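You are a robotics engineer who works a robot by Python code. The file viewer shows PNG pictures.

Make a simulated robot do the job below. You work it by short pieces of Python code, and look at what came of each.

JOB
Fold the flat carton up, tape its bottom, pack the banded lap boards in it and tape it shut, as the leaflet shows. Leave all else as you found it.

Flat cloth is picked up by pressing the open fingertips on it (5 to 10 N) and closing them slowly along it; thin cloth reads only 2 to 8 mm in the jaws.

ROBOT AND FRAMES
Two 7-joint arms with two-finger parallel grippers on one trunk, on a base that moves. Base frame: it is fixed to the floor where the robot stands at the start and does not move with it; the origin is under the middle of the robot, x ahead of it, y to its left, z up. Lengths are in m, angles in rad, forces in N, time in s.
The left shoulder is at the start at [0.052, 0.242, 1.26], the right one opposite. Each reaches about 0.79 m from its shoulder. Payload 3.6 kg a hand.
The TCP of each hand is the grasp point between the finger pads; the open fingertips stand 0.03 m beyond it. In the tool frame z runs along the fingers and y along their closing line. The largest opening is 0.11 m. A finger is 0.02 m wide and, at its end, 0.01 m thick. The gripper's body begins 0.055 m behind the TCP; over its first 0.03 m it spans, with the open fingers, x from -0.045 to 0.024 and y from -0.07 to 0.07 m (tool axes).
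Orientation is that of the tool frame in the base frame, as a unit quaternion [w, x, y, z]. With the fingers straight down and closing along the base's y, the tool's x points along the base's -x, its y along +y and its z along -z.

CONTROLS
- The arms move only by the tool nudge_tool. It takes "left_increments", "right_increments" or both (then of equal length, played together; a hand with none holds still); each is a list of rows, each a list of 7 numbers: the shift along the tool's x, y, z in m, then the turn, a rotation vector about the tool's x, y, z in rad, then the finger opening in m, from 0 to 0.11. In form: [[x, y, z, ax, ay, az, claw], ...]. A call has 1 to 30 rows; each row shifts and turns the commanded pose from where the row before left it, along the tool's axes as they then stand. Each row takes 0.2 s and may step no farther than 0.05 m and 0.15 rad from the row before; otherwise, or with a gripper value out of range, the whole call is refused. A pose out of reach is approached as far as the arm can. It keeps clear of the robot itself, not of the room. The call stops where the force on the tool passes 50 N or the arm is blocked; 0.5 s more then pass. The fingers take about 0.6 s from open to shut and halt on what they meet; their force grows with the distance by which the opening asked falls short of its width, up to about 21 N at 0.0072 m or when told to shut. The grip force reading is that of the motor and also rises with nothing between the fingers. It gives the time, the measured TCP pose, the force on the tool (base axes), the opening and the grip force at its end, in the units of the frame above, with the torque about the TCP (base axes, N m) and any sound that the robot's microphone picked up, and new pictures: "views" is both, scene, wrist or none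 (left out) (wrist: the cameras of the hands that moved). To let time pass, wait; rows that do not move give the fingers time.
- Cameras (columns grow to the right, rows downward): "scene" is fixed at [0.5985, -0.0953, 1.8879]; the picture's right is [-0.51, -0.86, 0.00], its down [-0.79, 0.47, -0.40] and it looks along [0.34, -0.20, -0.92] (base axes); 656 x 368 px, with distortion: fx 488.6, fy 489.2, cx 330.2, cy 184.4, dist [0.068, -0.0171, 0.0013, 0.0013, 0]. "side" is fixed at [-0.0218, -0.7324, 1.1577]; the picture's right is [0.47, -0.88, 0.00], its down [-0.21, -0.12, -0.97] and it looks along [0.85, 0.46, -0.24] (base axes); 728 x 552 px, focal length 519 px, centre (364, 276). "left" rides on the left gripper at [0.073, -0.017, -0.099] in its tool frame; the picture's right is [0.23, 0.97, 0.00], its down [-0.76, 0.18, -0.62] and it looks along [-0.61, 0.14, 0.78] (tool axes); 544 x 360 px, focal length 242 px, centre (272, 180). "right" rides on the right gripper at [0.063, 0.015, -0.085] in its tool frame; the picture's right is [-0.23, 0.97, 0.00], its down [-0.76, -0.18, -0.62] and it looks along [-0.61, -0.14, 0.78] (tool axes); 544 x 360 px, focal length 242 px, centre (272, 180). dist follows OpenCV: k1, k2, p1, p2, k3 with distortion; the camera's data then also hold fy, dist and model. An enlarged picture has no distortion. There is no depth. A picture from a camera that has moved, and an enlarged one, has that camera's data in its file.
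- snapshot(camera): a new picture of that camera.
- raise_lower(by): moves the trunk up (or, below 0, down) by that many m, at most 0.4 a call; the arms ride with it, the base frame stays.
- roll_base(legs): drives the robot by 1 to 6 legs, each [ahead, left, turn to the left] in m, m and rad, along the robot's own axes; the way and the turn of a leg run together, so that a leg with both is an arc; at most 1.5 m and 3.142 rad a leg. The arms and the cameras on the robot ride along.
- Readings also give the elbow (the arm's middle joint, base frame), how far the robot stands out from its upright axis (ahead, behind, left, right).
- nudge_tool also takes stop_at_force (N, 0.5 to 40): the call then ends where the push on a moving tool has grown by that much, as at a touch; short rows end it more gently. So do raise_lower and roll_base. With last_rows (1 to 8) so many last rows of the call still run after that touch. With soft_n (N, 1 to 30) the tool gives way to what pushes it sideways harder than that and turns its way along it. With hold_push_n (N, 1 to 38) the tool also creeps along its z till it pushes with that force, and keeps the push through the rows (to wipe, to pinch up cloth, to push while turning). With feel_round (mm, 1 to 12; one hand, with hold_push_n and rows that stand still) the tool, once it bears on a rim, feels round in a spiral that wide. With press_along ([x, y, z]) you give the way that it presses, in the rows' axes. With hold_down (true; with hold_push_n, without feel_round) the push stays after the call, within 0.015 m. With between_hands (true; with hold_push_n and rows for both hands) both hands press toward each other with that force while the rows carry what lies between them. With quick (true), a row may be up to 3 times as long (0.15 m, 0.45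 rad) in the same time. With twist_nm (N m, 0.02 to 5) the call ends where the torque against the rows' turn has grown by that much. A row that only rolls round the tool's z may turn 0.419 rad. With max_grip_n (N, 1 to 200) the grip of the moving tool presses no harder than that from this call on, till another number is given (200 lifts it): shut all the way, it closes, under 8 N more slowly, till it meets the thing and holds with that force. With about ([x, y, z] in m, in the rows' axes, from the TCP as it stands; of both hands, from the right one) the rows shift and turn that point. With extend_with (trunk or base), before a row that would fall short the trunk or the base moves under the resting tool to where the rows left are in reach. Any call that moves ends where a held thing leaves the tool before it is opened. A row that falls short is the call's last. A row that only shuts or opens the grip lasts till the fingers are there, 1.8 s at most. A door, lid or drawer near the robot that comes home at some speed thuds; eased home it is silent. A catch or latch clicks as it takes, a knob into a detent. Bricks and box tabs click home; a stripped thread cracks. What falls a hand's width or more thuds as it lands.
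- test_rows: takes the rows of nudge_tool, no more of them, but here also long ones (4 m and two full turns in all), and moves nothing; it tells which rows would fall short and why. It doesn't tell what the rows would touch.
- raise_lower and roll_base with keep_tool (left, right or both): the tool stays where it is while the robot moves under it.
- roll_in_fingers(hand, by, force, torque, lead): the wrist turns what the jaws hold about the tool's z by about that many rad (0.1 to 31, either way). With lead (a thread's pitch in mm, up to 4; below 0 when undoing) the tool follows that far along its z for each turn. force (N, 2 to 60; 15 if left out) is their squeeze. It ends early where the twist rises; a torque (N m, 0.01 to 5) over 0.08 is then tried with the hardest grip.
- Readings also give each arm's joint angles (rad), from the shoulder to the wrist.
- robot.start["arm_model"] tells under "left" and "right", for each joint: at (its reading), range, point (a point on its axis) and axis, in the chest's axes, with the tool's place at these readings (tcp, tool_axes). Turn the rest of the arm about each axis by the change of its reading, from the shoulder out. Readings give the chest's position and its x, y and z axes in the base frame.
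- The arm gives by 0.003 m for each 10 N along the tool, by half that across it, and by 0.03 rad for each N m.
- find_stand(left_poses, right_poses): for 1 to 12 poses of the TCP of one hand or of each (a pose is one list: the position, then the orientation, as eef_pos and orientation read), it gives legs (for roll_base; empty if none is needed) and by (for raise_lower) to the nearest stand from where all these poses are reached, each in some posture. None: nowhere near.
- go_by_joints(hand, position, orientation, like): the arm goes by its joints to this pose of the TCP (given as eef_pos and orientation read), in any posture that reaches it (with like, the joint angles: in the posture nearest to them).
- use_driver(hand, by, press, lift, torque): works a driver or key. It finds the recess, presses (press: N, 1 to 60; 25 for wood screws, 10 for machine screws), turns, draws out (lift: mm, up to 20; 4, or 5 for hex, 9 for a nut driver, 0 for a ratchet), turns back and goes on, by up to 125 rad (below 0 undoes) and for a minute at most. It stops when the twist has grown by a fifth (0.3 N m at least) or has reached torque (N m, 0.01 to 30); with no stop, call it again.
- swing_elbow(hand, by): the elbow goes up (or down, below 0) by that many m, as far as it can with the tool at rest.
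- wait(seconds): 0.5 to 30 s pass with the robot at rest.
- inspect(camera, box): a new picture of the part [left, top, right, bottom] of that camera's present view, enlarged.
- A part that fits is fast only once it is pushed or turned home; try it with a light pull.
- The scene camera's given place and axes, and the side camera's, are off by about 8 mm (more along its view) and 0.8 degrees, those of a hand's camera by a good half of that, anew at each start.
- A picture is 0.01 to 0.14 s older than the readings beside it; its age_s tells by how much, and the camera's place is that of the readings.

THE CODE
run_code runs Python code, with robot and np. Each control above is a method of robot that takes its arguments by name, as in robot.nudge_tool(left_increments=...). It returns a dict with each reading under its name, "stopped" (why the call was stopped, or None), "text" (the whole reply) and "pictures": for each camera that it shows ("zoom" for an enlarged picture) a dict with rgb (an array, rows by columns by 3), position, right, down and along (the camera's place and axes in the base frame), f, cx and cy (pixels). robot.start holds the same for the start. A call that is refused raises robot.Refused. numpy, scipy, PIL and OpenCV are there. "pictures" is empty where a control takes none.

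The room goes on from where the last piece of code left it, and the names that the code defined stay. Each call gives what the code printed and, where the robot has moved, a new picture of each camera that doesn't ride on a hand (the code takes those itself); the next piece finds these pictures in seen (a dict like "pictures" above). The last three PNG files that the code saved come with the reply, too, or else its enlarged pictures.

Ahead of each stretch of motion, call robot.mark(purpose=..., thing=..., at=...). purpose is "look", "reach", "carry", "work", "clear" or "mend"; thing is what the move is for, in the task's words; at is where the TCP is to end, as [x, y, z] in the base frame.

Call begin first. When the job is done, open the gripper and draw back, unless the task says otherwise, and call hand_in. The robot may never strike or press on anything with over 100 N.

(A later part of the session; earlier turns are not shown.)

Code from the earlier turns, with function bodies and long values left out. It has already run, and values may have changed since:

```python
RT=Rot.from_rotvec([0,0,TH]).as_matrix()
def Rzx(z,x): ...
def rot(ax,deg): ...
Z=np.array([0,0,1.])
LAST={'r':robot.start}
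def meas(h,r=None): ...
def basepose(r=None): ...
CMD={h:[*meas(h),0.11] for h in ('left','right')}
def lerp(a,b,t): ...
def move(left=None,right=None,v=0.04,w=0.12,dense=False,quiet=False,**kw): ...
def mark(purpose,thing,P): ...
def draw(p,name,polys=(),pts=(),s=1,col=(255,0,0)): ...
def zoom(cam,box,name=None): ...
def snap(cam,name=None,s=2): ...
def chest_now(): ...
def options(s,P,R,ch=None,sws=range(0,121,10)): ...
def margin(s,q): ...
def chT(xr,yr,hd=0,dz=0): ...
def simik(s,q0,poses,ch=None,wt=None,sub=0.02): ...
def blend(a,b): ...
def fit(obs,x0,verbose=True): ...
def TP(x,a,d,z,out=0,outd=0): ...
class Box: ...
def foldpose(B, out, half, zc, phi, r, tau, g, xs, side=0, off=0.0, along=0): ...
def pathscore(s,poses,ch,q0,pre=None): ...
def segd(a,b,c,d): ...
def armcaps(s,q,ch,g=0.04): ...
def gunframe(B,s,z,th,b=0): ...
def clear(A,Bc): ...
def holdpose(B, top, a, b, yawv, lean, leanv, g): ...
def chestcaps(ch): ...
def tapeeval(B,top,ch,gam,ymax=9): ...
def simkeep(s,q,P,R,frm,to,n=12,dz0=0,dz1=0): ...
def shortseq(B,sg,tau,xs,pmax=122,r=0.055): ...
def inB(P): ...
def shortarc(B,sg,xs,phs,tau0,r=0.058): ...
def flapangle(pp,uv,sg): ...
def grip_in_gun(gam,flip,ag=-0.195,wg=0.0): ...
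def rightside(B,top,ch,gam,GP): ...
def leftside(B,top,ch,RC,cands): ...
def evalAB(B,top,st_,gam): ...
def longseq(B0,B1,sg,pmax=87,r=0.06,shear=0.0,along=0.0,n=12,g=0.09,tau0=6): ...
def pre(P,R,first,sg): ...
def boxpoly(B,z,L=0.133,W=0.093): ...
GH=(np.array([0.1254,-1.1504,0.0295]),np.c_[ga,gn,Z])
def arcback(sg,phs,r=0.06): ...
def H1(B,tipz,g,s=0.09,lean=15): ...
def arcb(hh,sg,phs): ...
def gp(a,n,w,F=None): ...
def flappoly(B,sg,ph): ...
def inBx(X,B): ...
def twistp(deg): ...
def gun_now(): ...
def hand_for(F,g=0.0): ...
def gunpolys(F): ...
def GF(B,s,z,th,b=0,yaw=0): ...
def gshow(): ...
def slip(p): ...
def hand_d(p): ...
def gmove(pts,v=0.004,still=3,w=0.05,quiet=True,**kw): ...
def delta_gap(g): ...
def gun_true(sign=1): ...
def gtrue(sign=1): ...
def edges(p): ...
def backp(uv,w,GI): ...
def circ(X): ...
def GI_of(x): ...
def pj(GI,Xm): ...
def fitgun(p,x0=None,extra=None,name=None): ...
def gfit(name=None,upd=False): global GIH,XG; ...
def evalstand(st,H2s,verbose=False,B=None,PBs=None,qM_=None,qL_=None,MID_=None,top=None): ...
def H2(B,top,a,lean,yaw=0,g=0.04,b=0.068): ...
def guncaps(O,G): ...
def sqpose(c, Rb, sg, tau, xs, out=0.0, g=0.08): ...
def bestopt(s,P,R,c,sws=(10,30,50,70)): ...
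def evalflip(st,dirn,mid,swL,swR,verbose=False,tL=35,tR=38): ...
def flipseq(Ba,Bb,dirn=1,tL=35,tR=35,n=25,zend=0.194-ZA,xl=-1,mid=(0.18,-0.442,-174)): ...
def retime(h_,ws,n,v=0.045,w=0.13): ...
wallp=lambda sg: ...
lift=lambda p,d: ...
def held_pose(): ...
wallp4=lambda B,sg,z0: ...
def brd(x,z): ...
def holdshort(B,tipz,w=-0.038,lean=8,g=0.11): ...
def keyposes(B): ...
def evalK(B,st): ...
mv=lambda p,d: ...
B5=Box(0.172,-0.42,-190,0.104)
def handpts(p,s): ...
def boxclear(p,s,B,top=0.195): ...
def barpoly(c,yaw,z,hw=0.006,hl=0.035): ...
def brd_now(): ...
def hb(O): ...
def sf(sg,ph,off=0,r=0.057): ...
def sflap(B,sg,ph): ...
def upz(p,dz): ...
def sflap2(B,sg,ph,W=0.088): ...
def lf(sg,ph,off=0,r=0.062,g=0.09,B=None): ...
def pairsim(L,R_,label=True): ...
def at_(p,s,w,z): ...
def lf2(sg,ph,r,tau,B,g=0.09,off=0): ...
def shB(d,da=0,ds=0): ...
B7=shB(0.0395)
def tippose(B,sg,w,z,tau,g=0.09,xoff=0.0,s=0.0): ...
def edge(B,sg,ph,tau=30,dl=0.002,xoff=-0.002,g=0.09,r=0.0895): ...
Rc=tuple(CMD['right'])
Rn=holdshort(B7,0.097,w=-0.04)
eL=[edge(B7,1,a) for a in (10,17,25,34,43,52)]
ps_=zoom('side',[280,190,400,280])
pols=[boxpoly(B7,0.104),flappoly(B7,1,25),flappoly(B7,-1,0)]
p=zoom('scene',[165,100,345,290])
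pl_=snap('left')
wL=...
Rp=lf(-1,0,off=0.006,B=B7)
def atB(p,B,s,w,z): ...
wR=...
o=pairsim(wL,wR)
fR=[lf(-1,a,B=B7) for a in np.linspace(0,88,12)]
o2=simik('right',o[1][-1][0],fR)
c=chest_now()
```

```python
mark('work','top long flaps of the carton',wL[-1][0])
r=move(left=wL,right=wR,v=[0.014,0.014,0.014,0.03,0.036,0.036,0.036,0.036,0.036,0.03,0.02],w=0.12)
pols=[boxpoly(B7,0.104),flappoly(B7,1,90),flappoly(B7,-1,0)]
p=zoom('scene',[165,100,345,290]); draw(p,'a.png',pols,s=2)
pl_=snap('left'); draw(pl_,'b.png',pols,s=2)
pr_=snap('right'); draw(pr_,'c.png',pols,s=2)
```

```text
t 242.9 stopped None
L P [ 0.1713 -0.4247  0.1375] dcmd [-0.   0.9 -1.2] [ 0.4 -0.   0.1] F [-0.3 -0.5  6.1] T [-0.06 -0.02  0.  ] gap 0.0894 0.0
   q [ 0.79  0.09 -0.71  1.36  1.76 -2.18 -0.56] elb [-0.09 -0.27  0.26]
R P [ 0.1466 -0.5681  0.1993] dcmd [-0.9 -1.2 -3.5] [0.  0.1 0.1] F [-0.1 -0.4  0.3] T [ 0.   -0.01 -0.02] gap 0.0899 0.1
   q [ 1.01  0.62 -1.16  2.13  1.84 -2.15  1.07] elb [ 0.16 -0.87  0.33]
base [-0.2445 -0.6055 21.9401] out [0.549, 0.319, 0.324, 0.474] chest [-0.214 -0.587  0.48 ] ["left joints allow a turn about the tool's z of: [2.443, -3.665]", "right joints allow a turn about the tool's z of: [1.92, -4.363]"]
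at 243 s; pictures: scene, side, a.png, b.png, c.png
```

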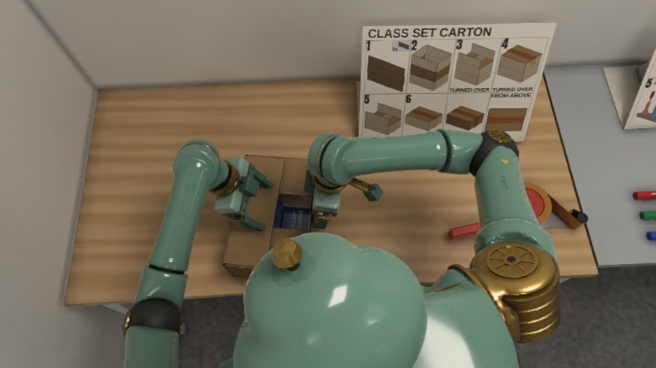

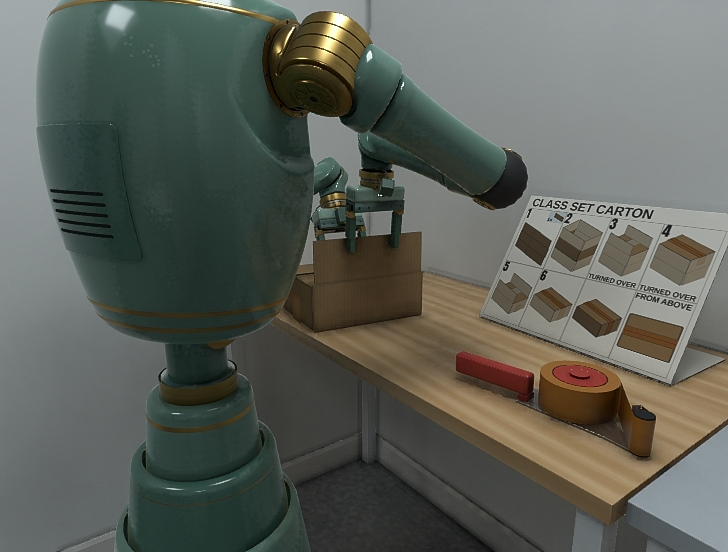

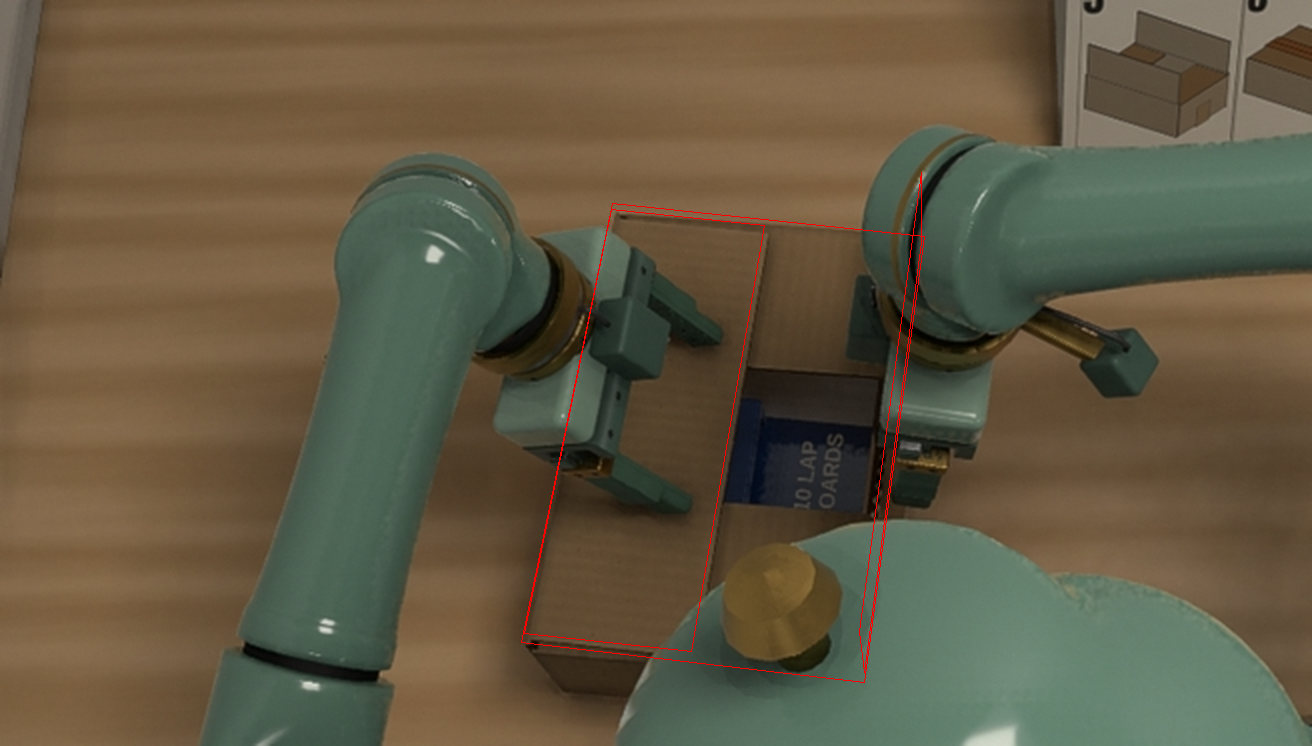

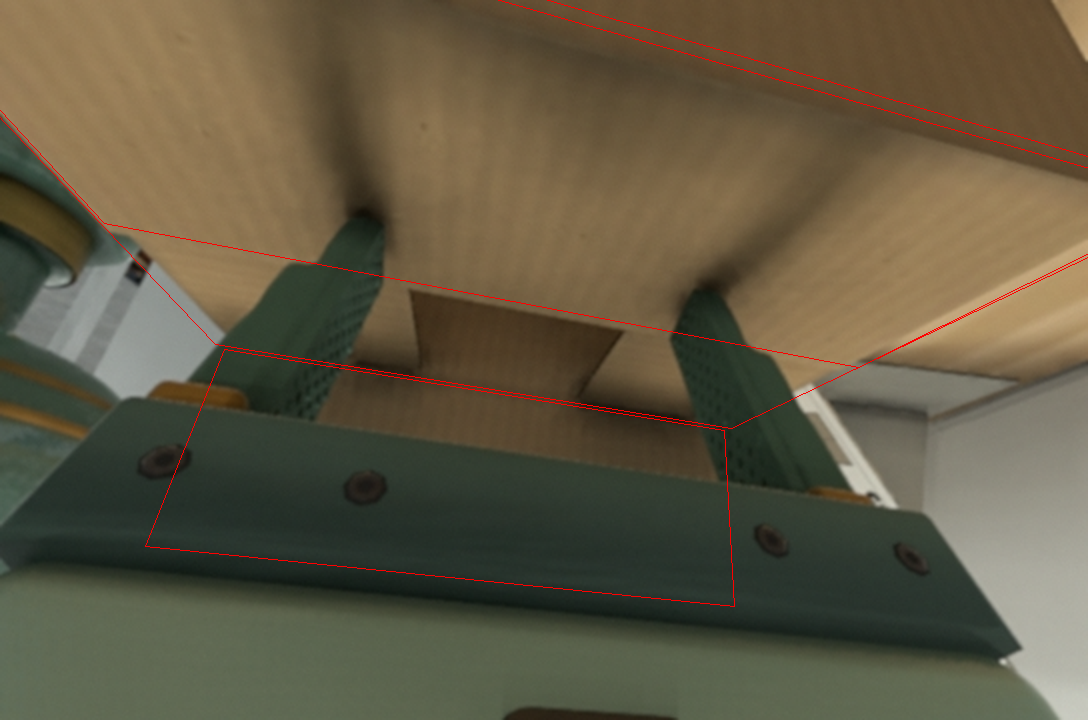

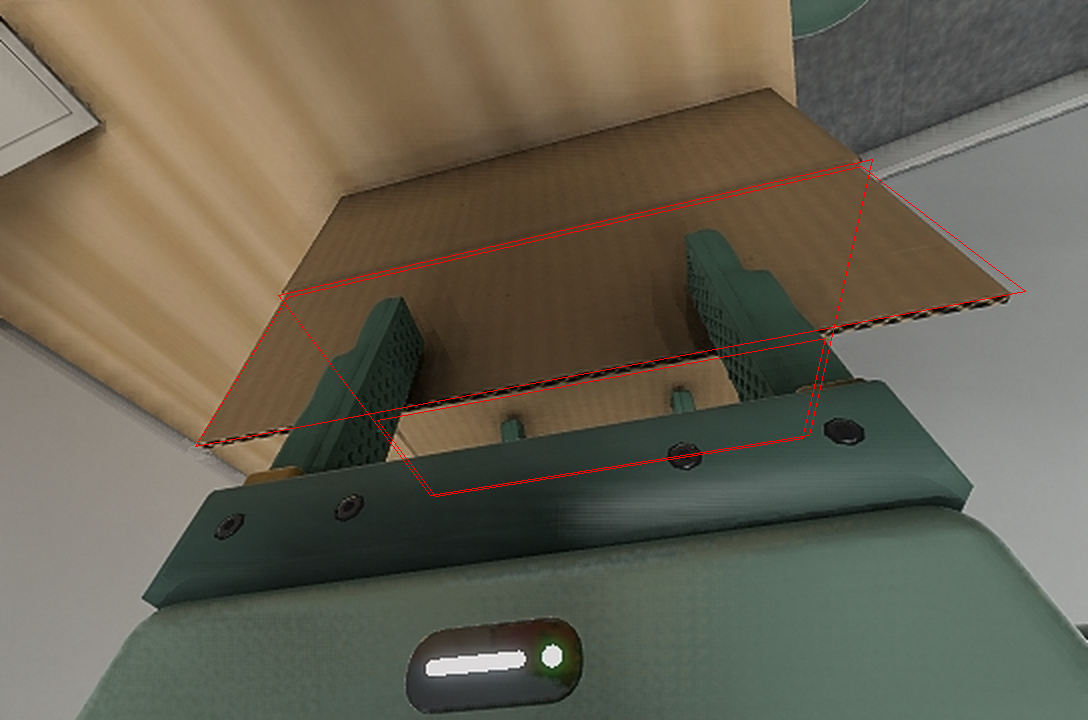

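```python
fR=[lf(-1,a,B=B7,r=0.064) for a in np.linspace(0,88,12)]+[lf(-1,90,B=B7,r=0.064,off=-0.002)]
Lh=lf2(1,90,0.068,27,B7,off=-0.004)
mark('work','right top long flap of the carton',fR[-1][0])
r=move(left=[Lh]*5,right=fR[:5],v=0.012,w=0.1)
F=RT.T@r['right_force']; P,R=meas('right'); x=inBx(P+R@[-0.01,0,0.03],B7); print('F',F,x)
if F[2]>1.9 and np.linalg.norm(F)<9 and not r['stopped']:
    r=move(right=fR[5:],v=0.014,w=0.1)
pols=[boxpoly(B7,0.104),flappoly(B7,1,90),flappoly(B7,-1,90)]
p=zoom('scene',[165,100,345,290]); draw(p,'a.png',pols,s=2)
pl_=snap('left'); draw(pl_,'b.png',pols,s=2)
pr_=snap('right'); draw(pr_,'c.png',pols,s=2)
```

```text
t 244.4 stopped None
L P [ 0.1706 -0.4236  0.1366] dcmd [ 0.7 -0.2 -2.3] [ 0.2 -0.1  0.1] F [1.2 0.8 6.2] T [0.05 0.07 0.03] gap 0.0894 0.0
   q [ 0.78  0.09 -0.71  1.35  1.75 -2.18 -0.57] elb [-0.09 -0.27  0.25]
R P [ 0.1531 -0.5319  0.1963] dcmd [-0.4  2.5 -3.6] [ 0.5 -0.   0.1] F [-1.9 -5.   3.4] T [-0.09  0.    0.01] gap 0.0899 0.1
   q [ 0.95  0.55 -1.1   2.08  1.68 -2.04  0.96] elb [ 0.15 -0.85  0.31]
base [-0.2445 -0.6055 21.9401] out [0.549, 0.319, 0.323, 0.455] chest [-0.216 -0.587  0.481] ["left joints allow a turn about the tool's z of: [2.443, -3.665]", "right joints allow a turn about the tool's z of: [2.094, -4.014]"]
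F [-1.9116 -4.9513  3.4   ] [-0.0009 -0.0575  0.1693]
t 246.3 stopped None
L P [ 0.1705 -0.4235  0.1366] dcmd [ 0.8 -0.3 -2.3] [0.2 0.1 0.1] F [1.  0.6 7.2] T [0.   0.06 0.06] gap 0.0893 0.0
   q [ 0.78  0.09 -0.71  1.35  1.75 -2.18 -0.57] elb [-0.09 -0.27  0.25]
R P [ 0.1599 -0.4978  0.14  ] dcmd [-1.5  0.8 -3.6] [ 0.   0.  -0.1] F [1.4 1.2 5.9] T [ 0.03 -0.04  0.04] gap 0.0896 0.0
   q [ 0.7   0.5  -0.99  1.98  1.28 -1.69  0.61] elb [ 0.11 -0.86  0.25]
base [-0.2445 -0.6054 21.9401] out [0.549, 0.319, 0.324, 0.442] chest [-0.214 -0.587  0.482] ["right joints allow a turn about the tool's z of: [2.618, -3.84]"]
at 246 s; pictures: scene, side, a.png, b.png, c.png
```

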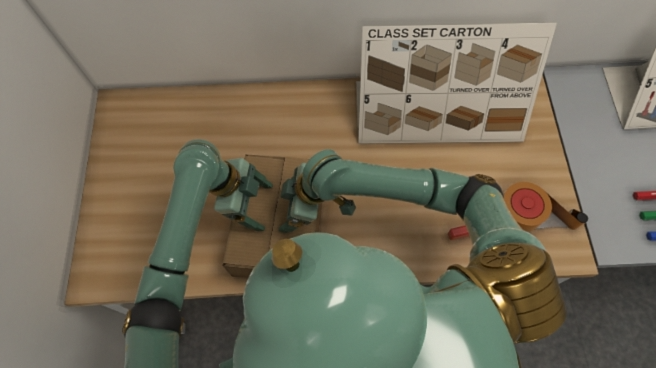

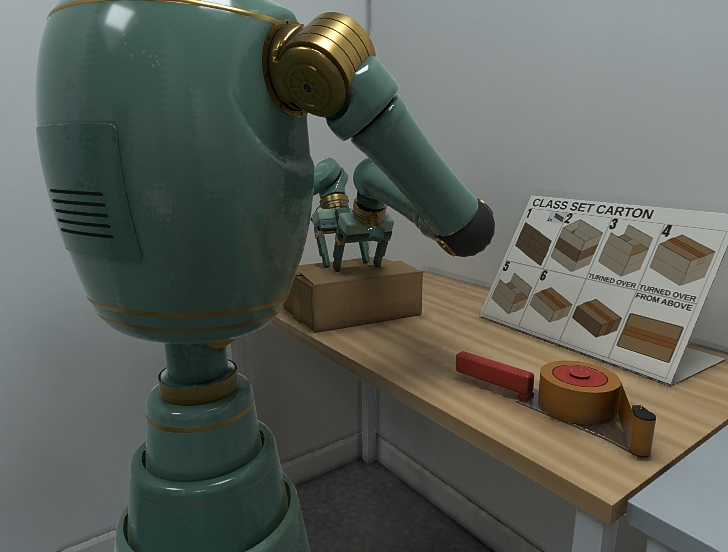

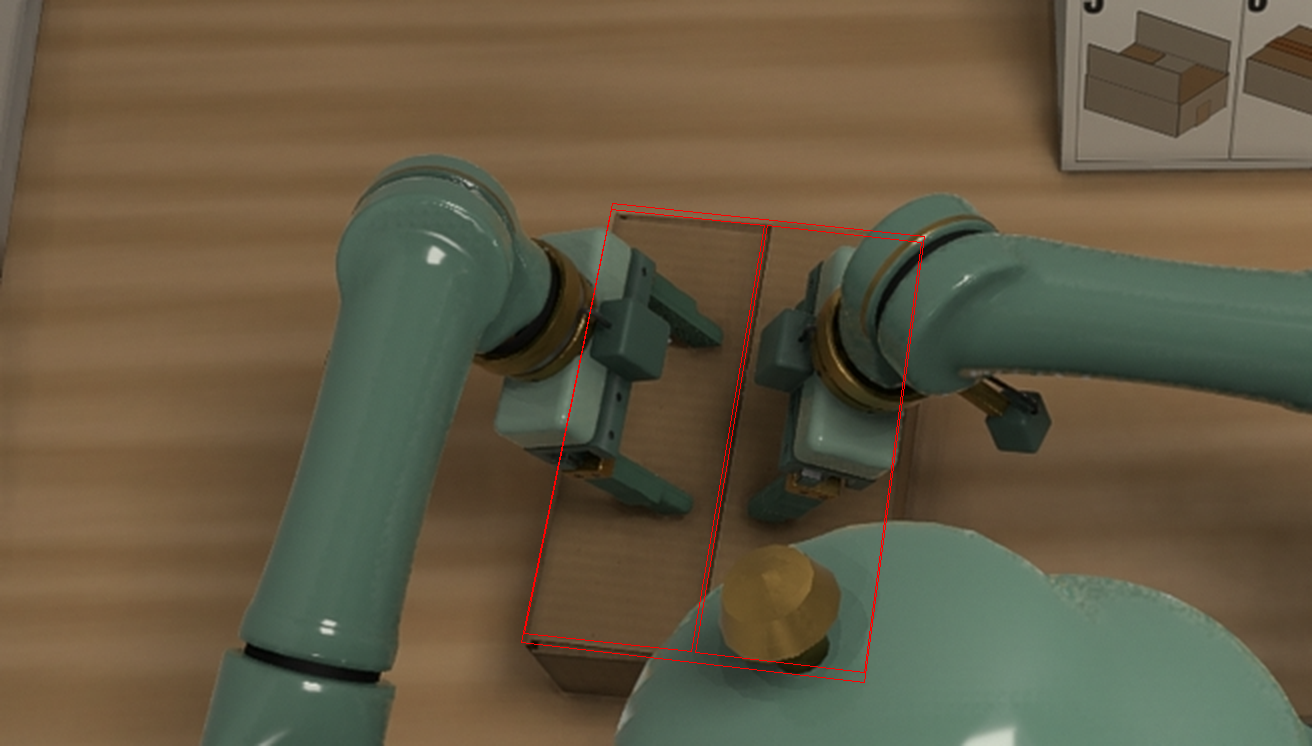

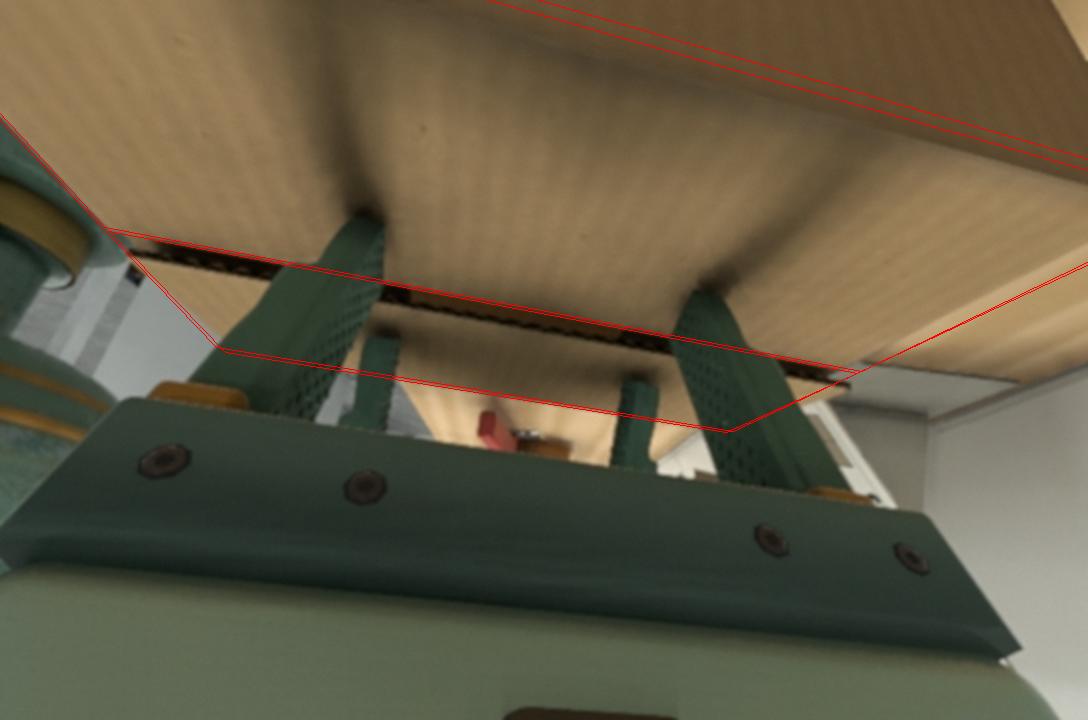

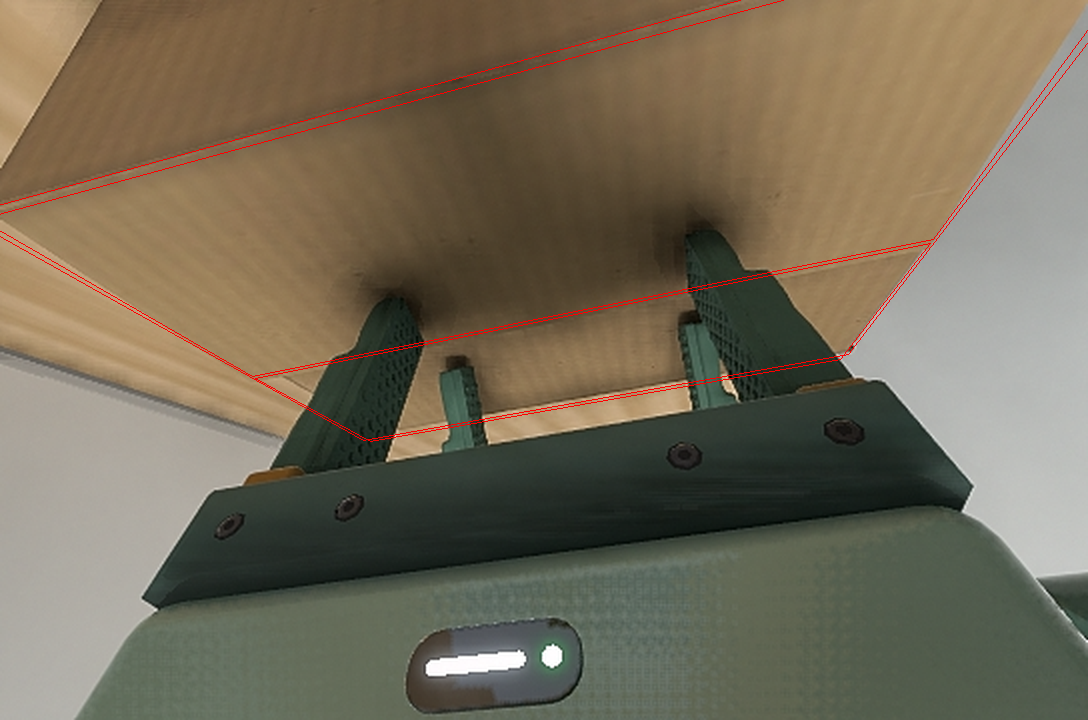

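```python
for n in ['w1','w2','w3','w4','w5','ST2','ST3','ST4','pgp']:
    v=globals().get(n)
    try: print(n,[np.round(x,3) if not hasattr(x,'shape') or x.ndim<2 else 'R' for x in v])
    except Exception: print(n,type(v))
p=zoom('side',[430,320,690,490]); draw(p,'a.png',gunpolys(GH),s=1.5)
```

```text
w1 [array([ 0.135, -0.92 ,  0.17 ]), 'R', np.float64(0.0)]
w2 [array([ 0.2 , -0.78,  0.31]), 'R', np.float64(0.0)]
w3 [array([ 0.343, -0.644,  0.424]), 'R', np.float64(0.0)]
w4 [array([ 0.418, -0.516,  0.387]), 'R', np.float64(0.0)]
w5 [array([ 0.425, -0.481,  0.35 ]), 'R', np.float64(0.0)]
ST2 [np.float64(-0.445), np.float64(-0.535), np.int64(10)]
ST3 [np.float64(-0.255), np.float64(-0.545), np.int64(6)]
ST4 [np.float64(-0.245), np.float64(-0.6), np.int64(22)]
pgp [array([ 0.123, -0.953,  0.12 ]), 'R', np.float64(0.05)]
at 246 s; pictures: a.png
```

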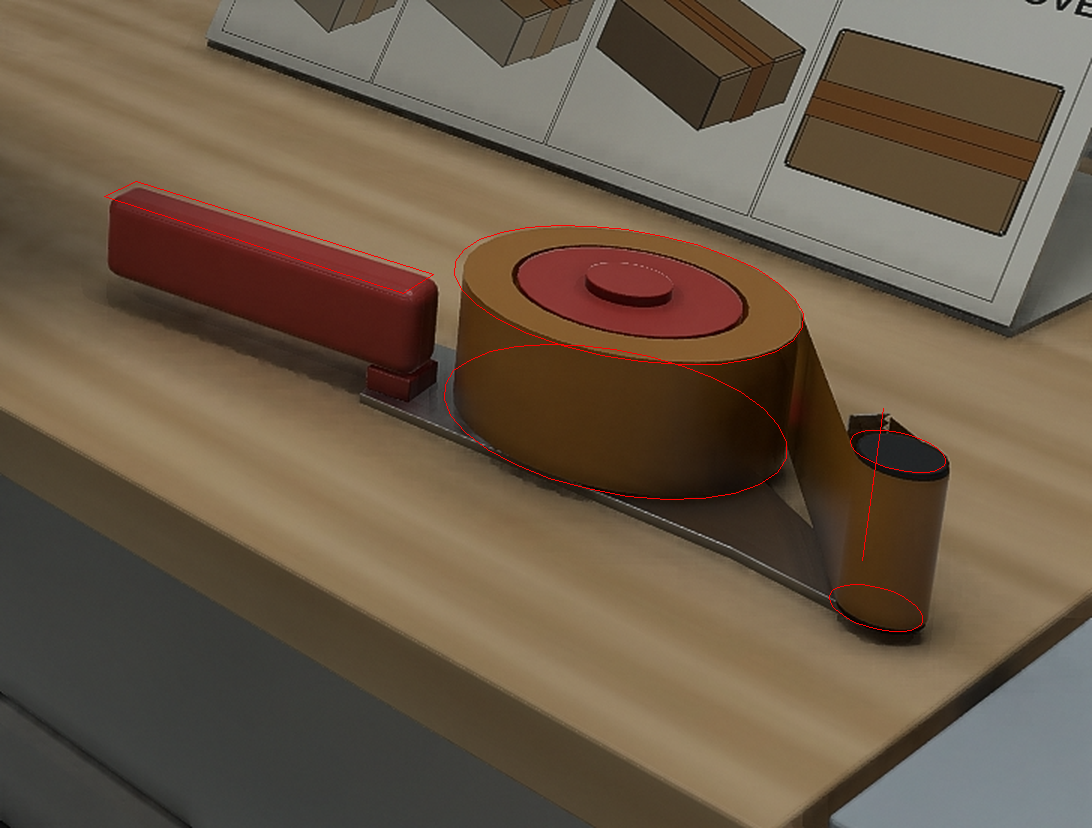

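```python
LF=[np.array(x) for x in [(0.37,-0.674,0),(0.52,-0.674,0.267),(0.52,-1.09,0.267),(0.37,-1.09,0)]]
def leafd(X):
    e1=LF[1]-LF[0]; e2=LF[3]-LF[0]; d=X-LF[0]
    a=np.clip(d@e1/(e1@e1),0,1); b=np.clip(d@e2/(e2@e2),0,1); return np.linalg.norm(d-a*e1-b*e2)
def leafclear(caps): return min((min(leafd(c[1]*(1-t)+c[2]*t) for t in np.linspace(0,1,8))-c[3],c[0]) for c in caps)
p=snap('scene'); draw(p,'a.png',[LF],s=2)
p=snap('side'); draw(p,'b.png',[LF],s=1.5)
BB=B7; TOP=0.1055
c=chest_now()
for th in (110,116,122,128,135):
    P,R,_=hand_d((-0.146,0.062,th,0,0,14))
    for sw,q,e,w in options('right',P,R,c,(10,30,50,70)):
        if q[5]<0:
            C=armcaps('right',q,c,0.022); print(th,sw,np.round(q,2),'m %.2f'%margin('right',q),'leaf %.3f %s'%leafclear(C+guncaps(*GF(BB,-0.146,0.062,th))),np.round(w,3))
```

```text
110 10 [ 0.66  0.18 -0.03  1.08  2.04 -1.26 -0.54] m 0.58 leaf 0.042 wr [ 0.366 -0.695  0.233]
110 30 [ 0.69  0.35 -0.35  1.08  2.31 -1.04 -0.67] m 0.56 leaf 0.044 wr [ 0.366 -0.695  0.233]
110 50 [ 0.78  0.5  -0.69  1.08  2.66 -0.86 -0.88] m 0.21 leaf 0.048 wr [ 0.366 -0.695  0.233]
116 10 [ 0.73  0.18 -0.04  0.92  2.1  -1.29 -0.52] m 0.59 leaf 0.023 wr [ 0.383 -0.698  0.222]
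116 30 [ 0.76  0.33 -0.36  0.92  2.39 -1.1  -0.65] m 0.48 leaf 0.025 wr [ 0.383 -0.698  0.222]
116 50 [ 0.84  0.46 -0.71  0.92  2.74 -0.96 -0.83] m 0.12 leaf 0.029 wr [ 0.383 -0.698  0.222]
122 10 [ 0.82  0.19 -0.05  0.72  2.17 -1.33 -0.53] m 0.59 leaf 0.005 wr [ 0.399 -0.701  0.21 ]
122 30 [ 0.85  0.3  -0.38  0.72  2.48 -1.19 -0.64] m 0.39 leaf 0.007 wr [ 0.399 -0.701  0.21 ]
122 50 [ 0.91  0.4  -0.73  0.72  2.83 -1.08 -0.78] m 0.03 leaf 0.010 wr [ 0.399 -0.701  0.21 ]
128 10 [ 0.99  0.18 -0.07  0.35  2.28 -1.41 -0.61] m 0.32 leaf -0.011 wr [ 0.414 -0.703  0.195]
128 30 [ 1.    0.24 -0.42  0.35  2.61 -1.34 -0.67] m 0.25 leaf -0.009 wr [ 0.414 -0.703  0.195]
at 246 s; pictures: a.png, b.png
```

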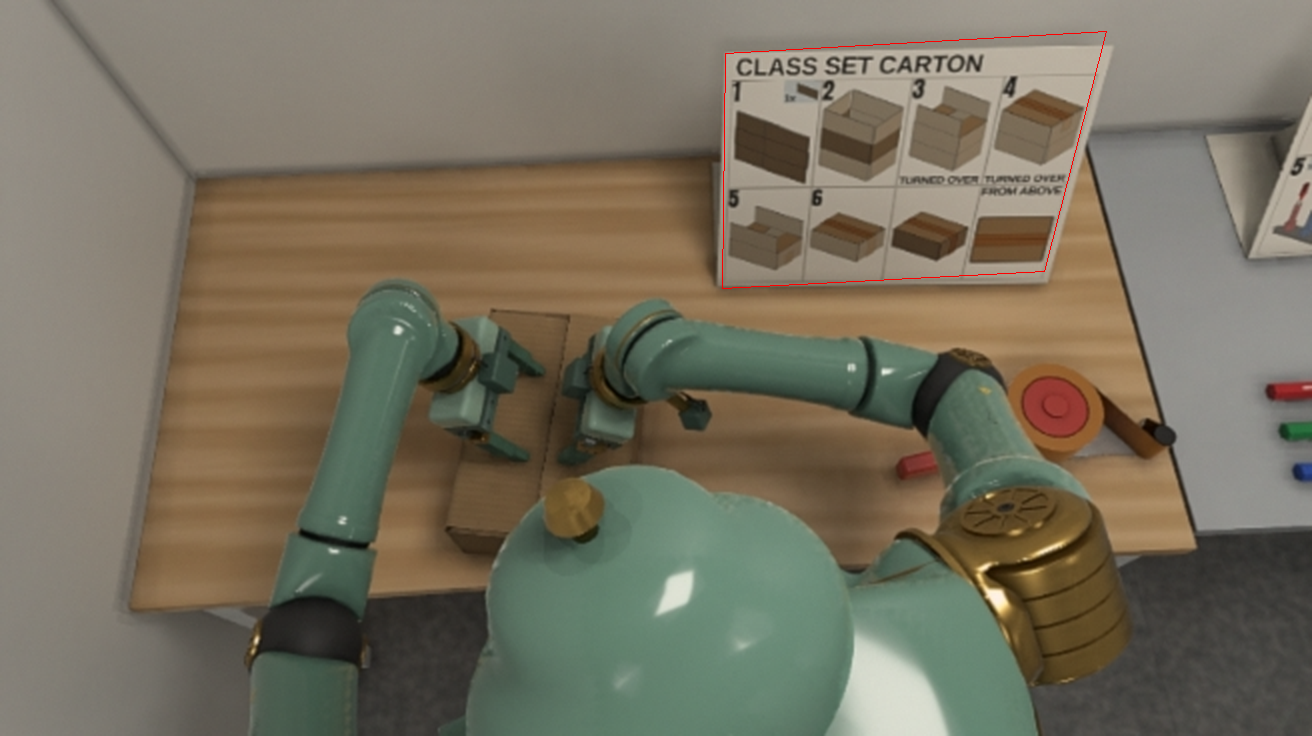

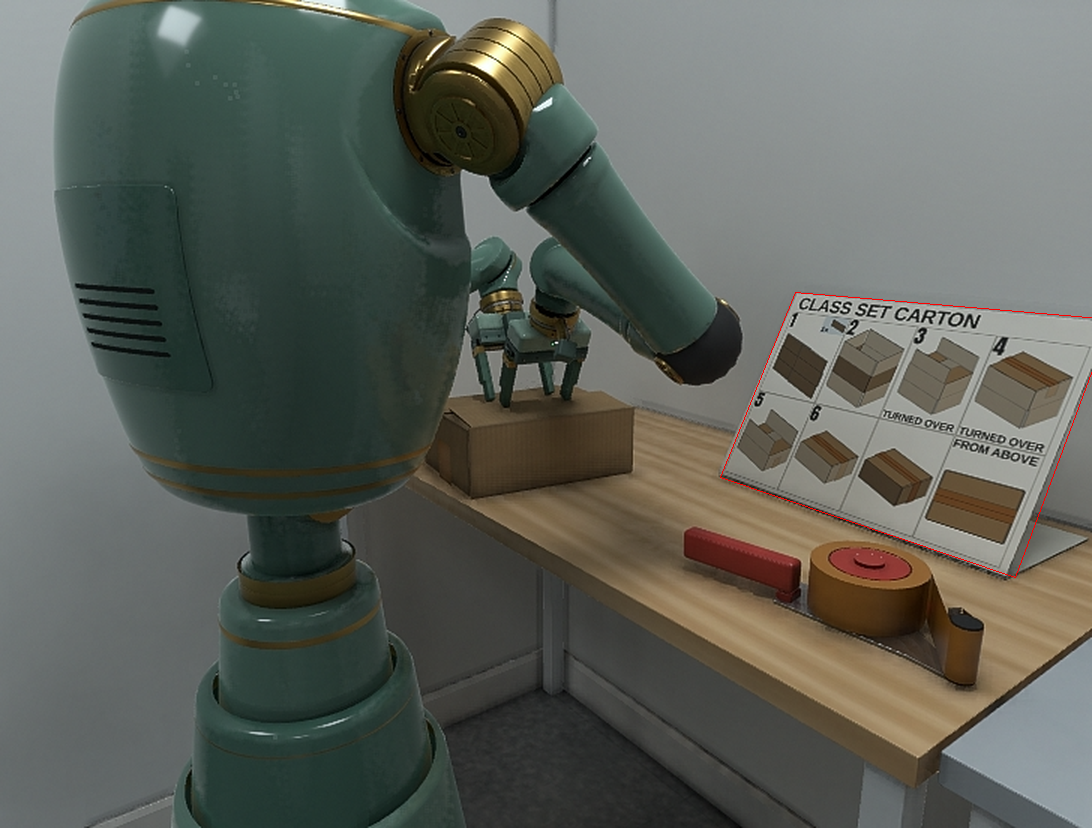

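```python
def mkB(x,y,al): B=Box(x,y,al,0.104); B.zs=B5.zs; return B
print(B7.c)
for (x,y,al) in [(0.165,-0.459,-190),(0.172,-0.42,-190),(0.16,-0.42,-190),(0.16,-0.40,-190),(0.165,-0.42,-195),(0.165,-0.40,-195),(0.16,-0.38,-190)]:
    BB=mkB(x,y,al); out=[]
    for th in (116,122,128):
        P,R,_=hand_d((-0.146,0.062,th,0,0,14))
        op=[o for o in options('right',P,R,c,(25,)) if o[1][5]<0]
        if not op: out.append((th,None)); continue
        q=op[0][1]; C=armcaps('right',q,c,0.022); out.append((th,round(float(q[3]),2),round(float(margin('right',q)),2),round(float(leafclear(C)[0]),3)))
    h=H1(BB,0.101,0.046); a,oa=bestopt('left',h[0],h[1],c,(20,45,70))
    print(x,y,al,out,'L',round(a,2),np.round(oa[2],2),'minx',round(min(X[0] for X in boxpoly(BB,0)),3))
BB=B7
```

```text
[ 0.1651 -0.4589  0.    ]
0.165 -0.459 -190 [(116, 0.93, 0.55, 0.025), (122, 0.72, 0.47, 0.007), (128, 0.36, 0.32, -0.01)] L 0.44 [-0.16 -0.22  0.23] minx 0.018
0.172 -0.42 -190 [(116, 0.77, 0.52, 0.026), (122, 0.49, 0.4, 0.009), (128, None)] L 0.44 [-0.17 -0.21  0.23] minx 0.025
0.16 -0.42 -190 [(116, 0.88, 0.57, 0.035), (122, 0.67, 0.47, 0.018), (128, None)] L 0.4 [-0.22 -0.29  0.18] minx 0.013
0.16 -0.4 -190 [(116, 0.83, 0.56, 0.044), (122, 0.59, 0.45, 0.028), (128, None)] L 0.39 [-0.22 -0.29  0.18] minx 0.013
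0.165 -0.42 -195 [(116, 1.05, 0.66, 0.043), (122, 0.89, 0.56, 0.025), (128, 0.68, 0.46, 0.008)] L 0.42 [-0.22 -0.29  0.18] minx 0.012
0.165 -0.4 -195 [(116, 1.01, 0.65, 0.048), (122, 0.84, 0.56, 0.03), (128, 0.62, 0.44, 0.013)] L 0.42 [-0.22 -0.28  0.18] minx 0.012
0.16 -0.38 -190 [(116, 0.76, 0.54, 0.057), (122, 0.47, 0.41, 0.043), (128, None)] L 0.39 [-0.23 -0.28  0.18] minx 0.013
at 246 s; pictures: none, as the robot has not moved
```

```python
def rightchain(B,q0=None):
    global BB
    BB=B
    P,R,_=hand_d((-0.146,0.062,117,0,1.5,14)); op=[o for o in options('right',P,R,c,(20,)) if o[1][5]<0]
    q=op[0][1] if q0 is None else q0
    lc=leafclear(armcaps('right',q,c,0.022))[0]
    o=simik('right',q,[hand_d(p) for p in [(-0.146,0.1,110,0,1.5,18),(-0.135,0.125,84,0,0,0),(-0.12,0.114,84,0,0,0),(0,0.114,88,0,0,0)]],c)
    return q,lc,o
MID=(0.0,0.12,88,0,0,0)
PB=[(0.08,0.114,76,0,0,0),(0.122,0.114,64,0,0,0),(0.141,0.108,30,0,0,0),(0.143,0.095,8,0,0,0),(0.143,0.055,8,0,0,0),(0.143,0.048,28,0,0,0),(0.145,0.046,50,0,0,0),(0.175,0.055,52,0,0,0)]
def evalstand2(st,B,qM_,qL_,Lhov,Lpress):
    b0=basepose(); c2=chT(*st); pm=hand_d(MID)
    oR=simkeep('right',qM_,pm[0],pm[1],b0,st[:3],4,0,st[3]); oL=simkeep('left',qL_,Lhov[0],Lhov[1],b0,st[:3],4,0,st[3])
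    if max(o[3] for o in oR+oL)>0.002: return (-9,)
    o2=simik('right',oR[-1][0],[hand_d(p) for p in PB],c2,sub=0.04)
    if max(o[3] for o in o2)>0.002: return (-8,)
    mR=min(min(margin('right',o[0]),o[0][3]-0.3) for o in oR+o2)
    RCs=[armcaps('right',o[0],c2,0.022)+guncaps(*GF(B,*p[:5])) for o,p in zip([oR[-1]]+o2,[MID]+PB)]
    cc=min(clear(R_[1:],chestcaps(c2)) for R_ in RCs)
    ol=simik('left',oL[-1][0],[Lpress],c2,sub=0.04)
    if ol[-1][3]>0.002: return (-7,)
    q_=ol[-1][0]; mL=min(margin('left',q_),q_[3]-0.3,min(margin('left',o[0]) for o in oL)); L_=armcaps('left',q_,c2,Lpress[2])
    cl=min(clear(L_,R_) for R_ in RCs); wall=-0.075-max(max(o[1][1],o[2][1]) for o in ol+oL)
    sc=min(mR*0.15,mL*0.15,cc[0]+0.01,cl[0],wall+0.01)
    return (round(float(sc),3),round(float(mR),2),round(float(mL),2),round(float(cc[0]),3),cc[1],round(float(cl[0]),3),cl[1],round(float(wall),3))
import time as _t; t0=_t.time()
RESB={}
for (x,y,al) in [(0.165,-0.459,-190),(0.165,-0.43,-194),(0.165,-0.45,-196)]:
    B=mkB(x,y,al); q,lc,o=rightchain(B)
    h1=H1(B,0.101,0.046); Lpress=H2(B,0.102,0.055,47,16,0.05,0.062); Lhov=upz(Lpress[:3],0.02)
    ol=simik('left',LAST['r']['left_joint angles'],[upz(h1,0.08),h1,upz(h1,0.04),Lhov],c)
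    print(x,y,al,'leaf %.3f'%lc,'qM',np.round(o[-1][0],2),'L',[round(float(margin('left',k[0])),2) for k in ol],np.round(ol[-1][0],2),np.round(ol[-1][1],2))
    rs=[]
    for sx in (-0.43,-0.47):
        for sy in (-0.48,-0.53,-0.58):
            for hd in (0,12):
                for dz in (0,-0.07):
                    st=(sx,sy,hd,dz); rs.append((evalstand2(st,B,o[-1][0],ol[-1][0],Lhov,Lpress),st))
    rs.sort(key=lambda a:-a[0][0]); RESB[(x,y,al)]=rs
    for a in rs[:4]: print('   ',a)
    print(_t.time()-t0)
BB=B7
```

```text
0.165 -0.459 -190 leaf 0.017 qM [ 0.2   0.27 -0.33  2.12  1.41 -0.86 -0.51] L [0.32, 0.44, 0.37, 0.47] [ 0.58  0.41 -0.57  1.61  1.97 -1.87  2.53] [-0.18 -0.19  0.23]
    ((0.013, 0.12, 0.47, 0.019, 'fore-chest', 0.013, 'f1-plate', 0.082), (-0.43, -0.48, 0, 0))
    ((0.013, 0.25, 0.31, 0.031, 'handle-chest', 0.013, 'f1-plate', 0.064), (-0.43, -0.48, 0, -0.07))
    ((0.013, 0.1, 0.41, 0.031, 'handle-chest', 0.013, 'f1-plate', 0.095), (-0.43, -0.48, 12, -0.07))
    ((0.013, 0.34, 0.36, 0.016, 'wr-chest', 0.013, 'f1-plate', 0.087), (-0.43, -0.53, 0, -0.07))
5.815838813781738
0.165 -0.43 -194 leaf 0.031 qM [ 0.21  0.2  -0.4   2.11  1.18 -0.79 -0.41] L [0.3, 0.42, 0.35, 0.59] [ 0.68  0.47 -0.65  1.49  2.1  -1.88  2.41] [-0.17 -0.17  0.26]
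    ((0.013, 0.47, 0.1, 0.004, 'wr-chest', 0.013, 'f1-plate', 0.102), (-0.43, -0.53, 12, 0))
    ((0.013, 0.38, 0.53, 0.043, 'wr-chest', 0.013, 'f1-plate', 0.068), (-0.47, -0.48, 0, -0.07))
    ((0.013, 0.27, 0.56, 0.03, 'wr-chest', 0.013, 'f1-plate', 0.088), (-0.47, -0.53, 0, -0.07))
    ((0.013, 0.13, 0.47, 0.025, 'fore-chest', 0.013, 'f1-plate', 0.1), (-0.47, -0.58, 0, -0.07))
11.563287258148193
0.165 -0.45 -196 leaf 0.037 qM [ 0.15  0.19 -0.33  2.16  1.18 -0.83 -0.42] L [0.32, 0.43, 0.37, 0.58] [ 0.69  0.43 -0.67  1.48  2.09 -1.89  2.42] [-0.16 -0.18  0.25]
    ((0.013, 0.4, 0.53, 0.04, 'wr-chest', 0.013, 'f1-plate', 0.082), (-0.47, -0.48, 0, -0.07))
    ((0.013, 0.31, 0.53, 0.026, 'wr-chest', 0.013, 'f1-plate', 0.099), (-0.47, -0.53, 0, -0.07))
    ((0.013, 0.19, 0.43, 0.021, 'fore-chest', 0.013, 'f1-plate', 0.11), (-0.47, -0.58, 0, -0.07))
    ((0.01, 0.29, 0.45, 0.0, 'wr-chest', 0.013, 'f1-plate', 0.057), (-0.43, -0.48, 0, -0.07))
17.015549421310425
at 246 s; pictures: none, as the robot has not moved
```

```python
t0=_t.time()
def sc2(e): return e[0] if len(e)==1 else min(e[1]*0.15,e[2]*0.15,e[3]+0.01,e[7]+0.01,e[5]+(0.05 if e[6].startswith('f') else 0))
for (x,y,al) in [(0.168,-0.43,-196),(0.168,-0.41,-195)]:
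    B=mkB(x,y,al); q,lc,o=rightchain(B)
    h1=H1(B,0.101,0.046); Lpress=H2(B,0.102,0.055,47,16,0.05,0.062); Lhov=upz(Lpress[:3],0.02)
    ol=simik('left',LAST['r']['left_joint angles'],[upz(h1,0.08),h1,upz(h1,0.04),Lhov],c)
    print(x,y,al,'leaf %.3f'%lc,'q',np.round(q,2),'qM',np.round(o[-1][0],2),'L',[round(float(margin('left',k[0])),2) for k in ol],np.round(ol[-1][0],2),np.round(ol[-1][1],2),'minx',round(min(X[0] for X in boxpoly(B,0)),3))
    rs=[]
    for sx in (-0.40,-0.425,-0.45):
        for sy in (-0.42,-0.46,-0.5):
            for hd in (-6,2,10):
                for dz in (0,):
                    st=(sx,sy,hd,dz); rs.append((evalstand2(st,B,o[-1][0],ol[-1][0],Lhov,Lpress),st))
    rs.sort(key=lambda a:-sc2(a[0])); RESB[(x,y,al)]=rs
    for a in rs[:5]: print('   ',round(sc2(a[0]),3),a)
    print(_t.time()-t0)
BB=B7
```

```text
0.168 -0.43 -196 leaf 0.035 q [ 0.69  0.25 -0.2   1.01  2.17 -1.05 -0.57] qM [ 0.2   0.18 -0.39  2.12  1.12 -0.79 -0.38] L [0.32, 0.44, 0.37, 0.63] [ 0.72  0.46 -0.68  1.43  2.13 -1.9   2.38] [-0.16 -0.17  0.26] minx 0.015
    0.027 ((0.013, 0.36, 0.28, 0.017, 'wr-chest', 0.013, 'f1-plate', 0.081), (-0.425, -0.46, 10, 0))
    0.014 ((0.013, 0.45, 0.63, 0.004, 'wr-chest', 0.013, 'f1-plate', 0.078), (-0.425, -0.5, 2, 0))
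    0.013 ((0.013, 0.09, 0.6, 0.021, 'fore-chest', 0.013, 'f1-plate', 0.033), (-0.45, -0.42, -6, 0))
    0.01 ((0.01, 0.44, 0.24, 0.0, 'wr-chest', 0.013, 'f1-plate', 0.095), (-0.425, -0.5, 10, 0))
    0.007 ((0.007, 0.05, 0.56, 0.016, 'fore-chest', 0.013, 'f1-plate', 0.016), (-0.425, -0.42, -6, 0))
8.799364805221558
0.168 -0.41 -195 leaf 0.035 q [ 0.74  0.22 -0.24  0.93  2.18 -1.04 -0.61] qM [ 0.25  0.17 -0.45  2.06  1.08 -0.76 -0.37] L [0.31, 0.43, 0.36, 0.65] [ 0.73  0.49 -0.67  1.41  2.16 -1.89  2.35] [-0.16 -0.16  0.27] minx 0.015
    0.02 ((0.013, 0.39, 0.33, 0.01, 'wr-chest', 0.013, 'f1-plate', 0.068), (-0.425, -0.46, 10, 0))
    0.011 ((0.011, 0.42, 0.64, 0.001, 'wr-chest', 0.013, 'f1-plate', 0.067), (-0.425, -0.5, 2, 0))
    0.011 ((0.01, 0.07, 0.61, 0.022, 'fore-chest', 0.013, 'f1-plate', 0.018), (-0.45, -0.42, -6, 0))
    0.009 ((0.009, 0.47, 0.27, -0.001, 'wr-chest', 0.013, 'f1-plate', 0.084), (-0.425, -0.5, 10, 0))
    0.004 ((0.004, 0.03, 0.57, 0.016, 'fore-chest', 0.013, 'f1-plate', 0.001), (-0.425, -0.42, -6, 0))
17.805862426757812
at 246 s; pictures: none, as the robot has not moved
```

```python
B8=mkB(0.17,-0.43,-196)
def carry(p,Ba,Bb): 
    M=rot(Z,Bb.al-Ba.al); return (Bb.c+M@(p[0]-Ba.c),M@p[1],p[2])
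Lc=upz(tuple(CMD['left']),-0.0015); Rc=upz(tuple(CMD['right']),-0.003)
mids=[mkB(*(B7.c[:2]*(1-t)+B8.c[:2]*t),B7.al*(1-t)+B8.al*t) for t in (0.15,0.4,0.7,0.9,1.0)]
wL=[Lc]+[carry(Lc,B7,b) for b in mids]; wR=[Rc]+[carry(Rc,B7,b) for b in mids]
mark('mend','carton',wL[-1][0])
r=move(left=wL,right=wR,v=0.015,w=0.06)
pols=[boxpoly(B8,0.104),flappoly(B8,1,90),flappoly(B8,-1,90)]
p=zoom('scene',[165,100,345,290]); draw(p,'a.png',pols,s=2)
pl_=snap('left'); draw(pl_,'b.png',pols,s=2)
ps_=zoom('side',[270,230,450,350]); draw(ps_,'c.png',[boxpoly(B8,0.104),boxpoly(B8,0.0)],s=1.5)
```

```text
t 248.0 stopped None
L P [ 0.1783 -0.3991  0.1365] dcmd [ 1.6  3.3 -3.7] [ 0.3 -0.1  0.1] F [-1.6 -4.9  9.4] T [-0.21  0.1   0.02] gap 0.0894 0.0
   q [ 0.84  0.1  -0.7   1.24  1.82 -2.23 -0.7 ] elb [-0.08 -0.26  0.26]
R P [ 0.1591 -0.4689  0.1379] dcmd [ 0.2  1.7 -4.5] [ 0.4 -0.1  0. ] F [-0.6 -2.   4.2] T [-0.04  0.07  0.05] gap 0.0897 0.0
   q [ 0.72  0.4  -1.02  1.91  1.21 -1.74  0.76] elb [ 0.1  -0.83  0.25]
base [-0.2445 -0.6055 21.9401] out [0.573, 0.319, 0.327, 0.41] chest [-0.216 -0.588  0.481] ["left joints allow a turn about the tool's z of: [2.269, -3.84]", "right joints allow a turn about the tool's z of: [2.618, -4.014]"]
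at 248 s; pictures: scene, side, a.png, b.png, c.png
```

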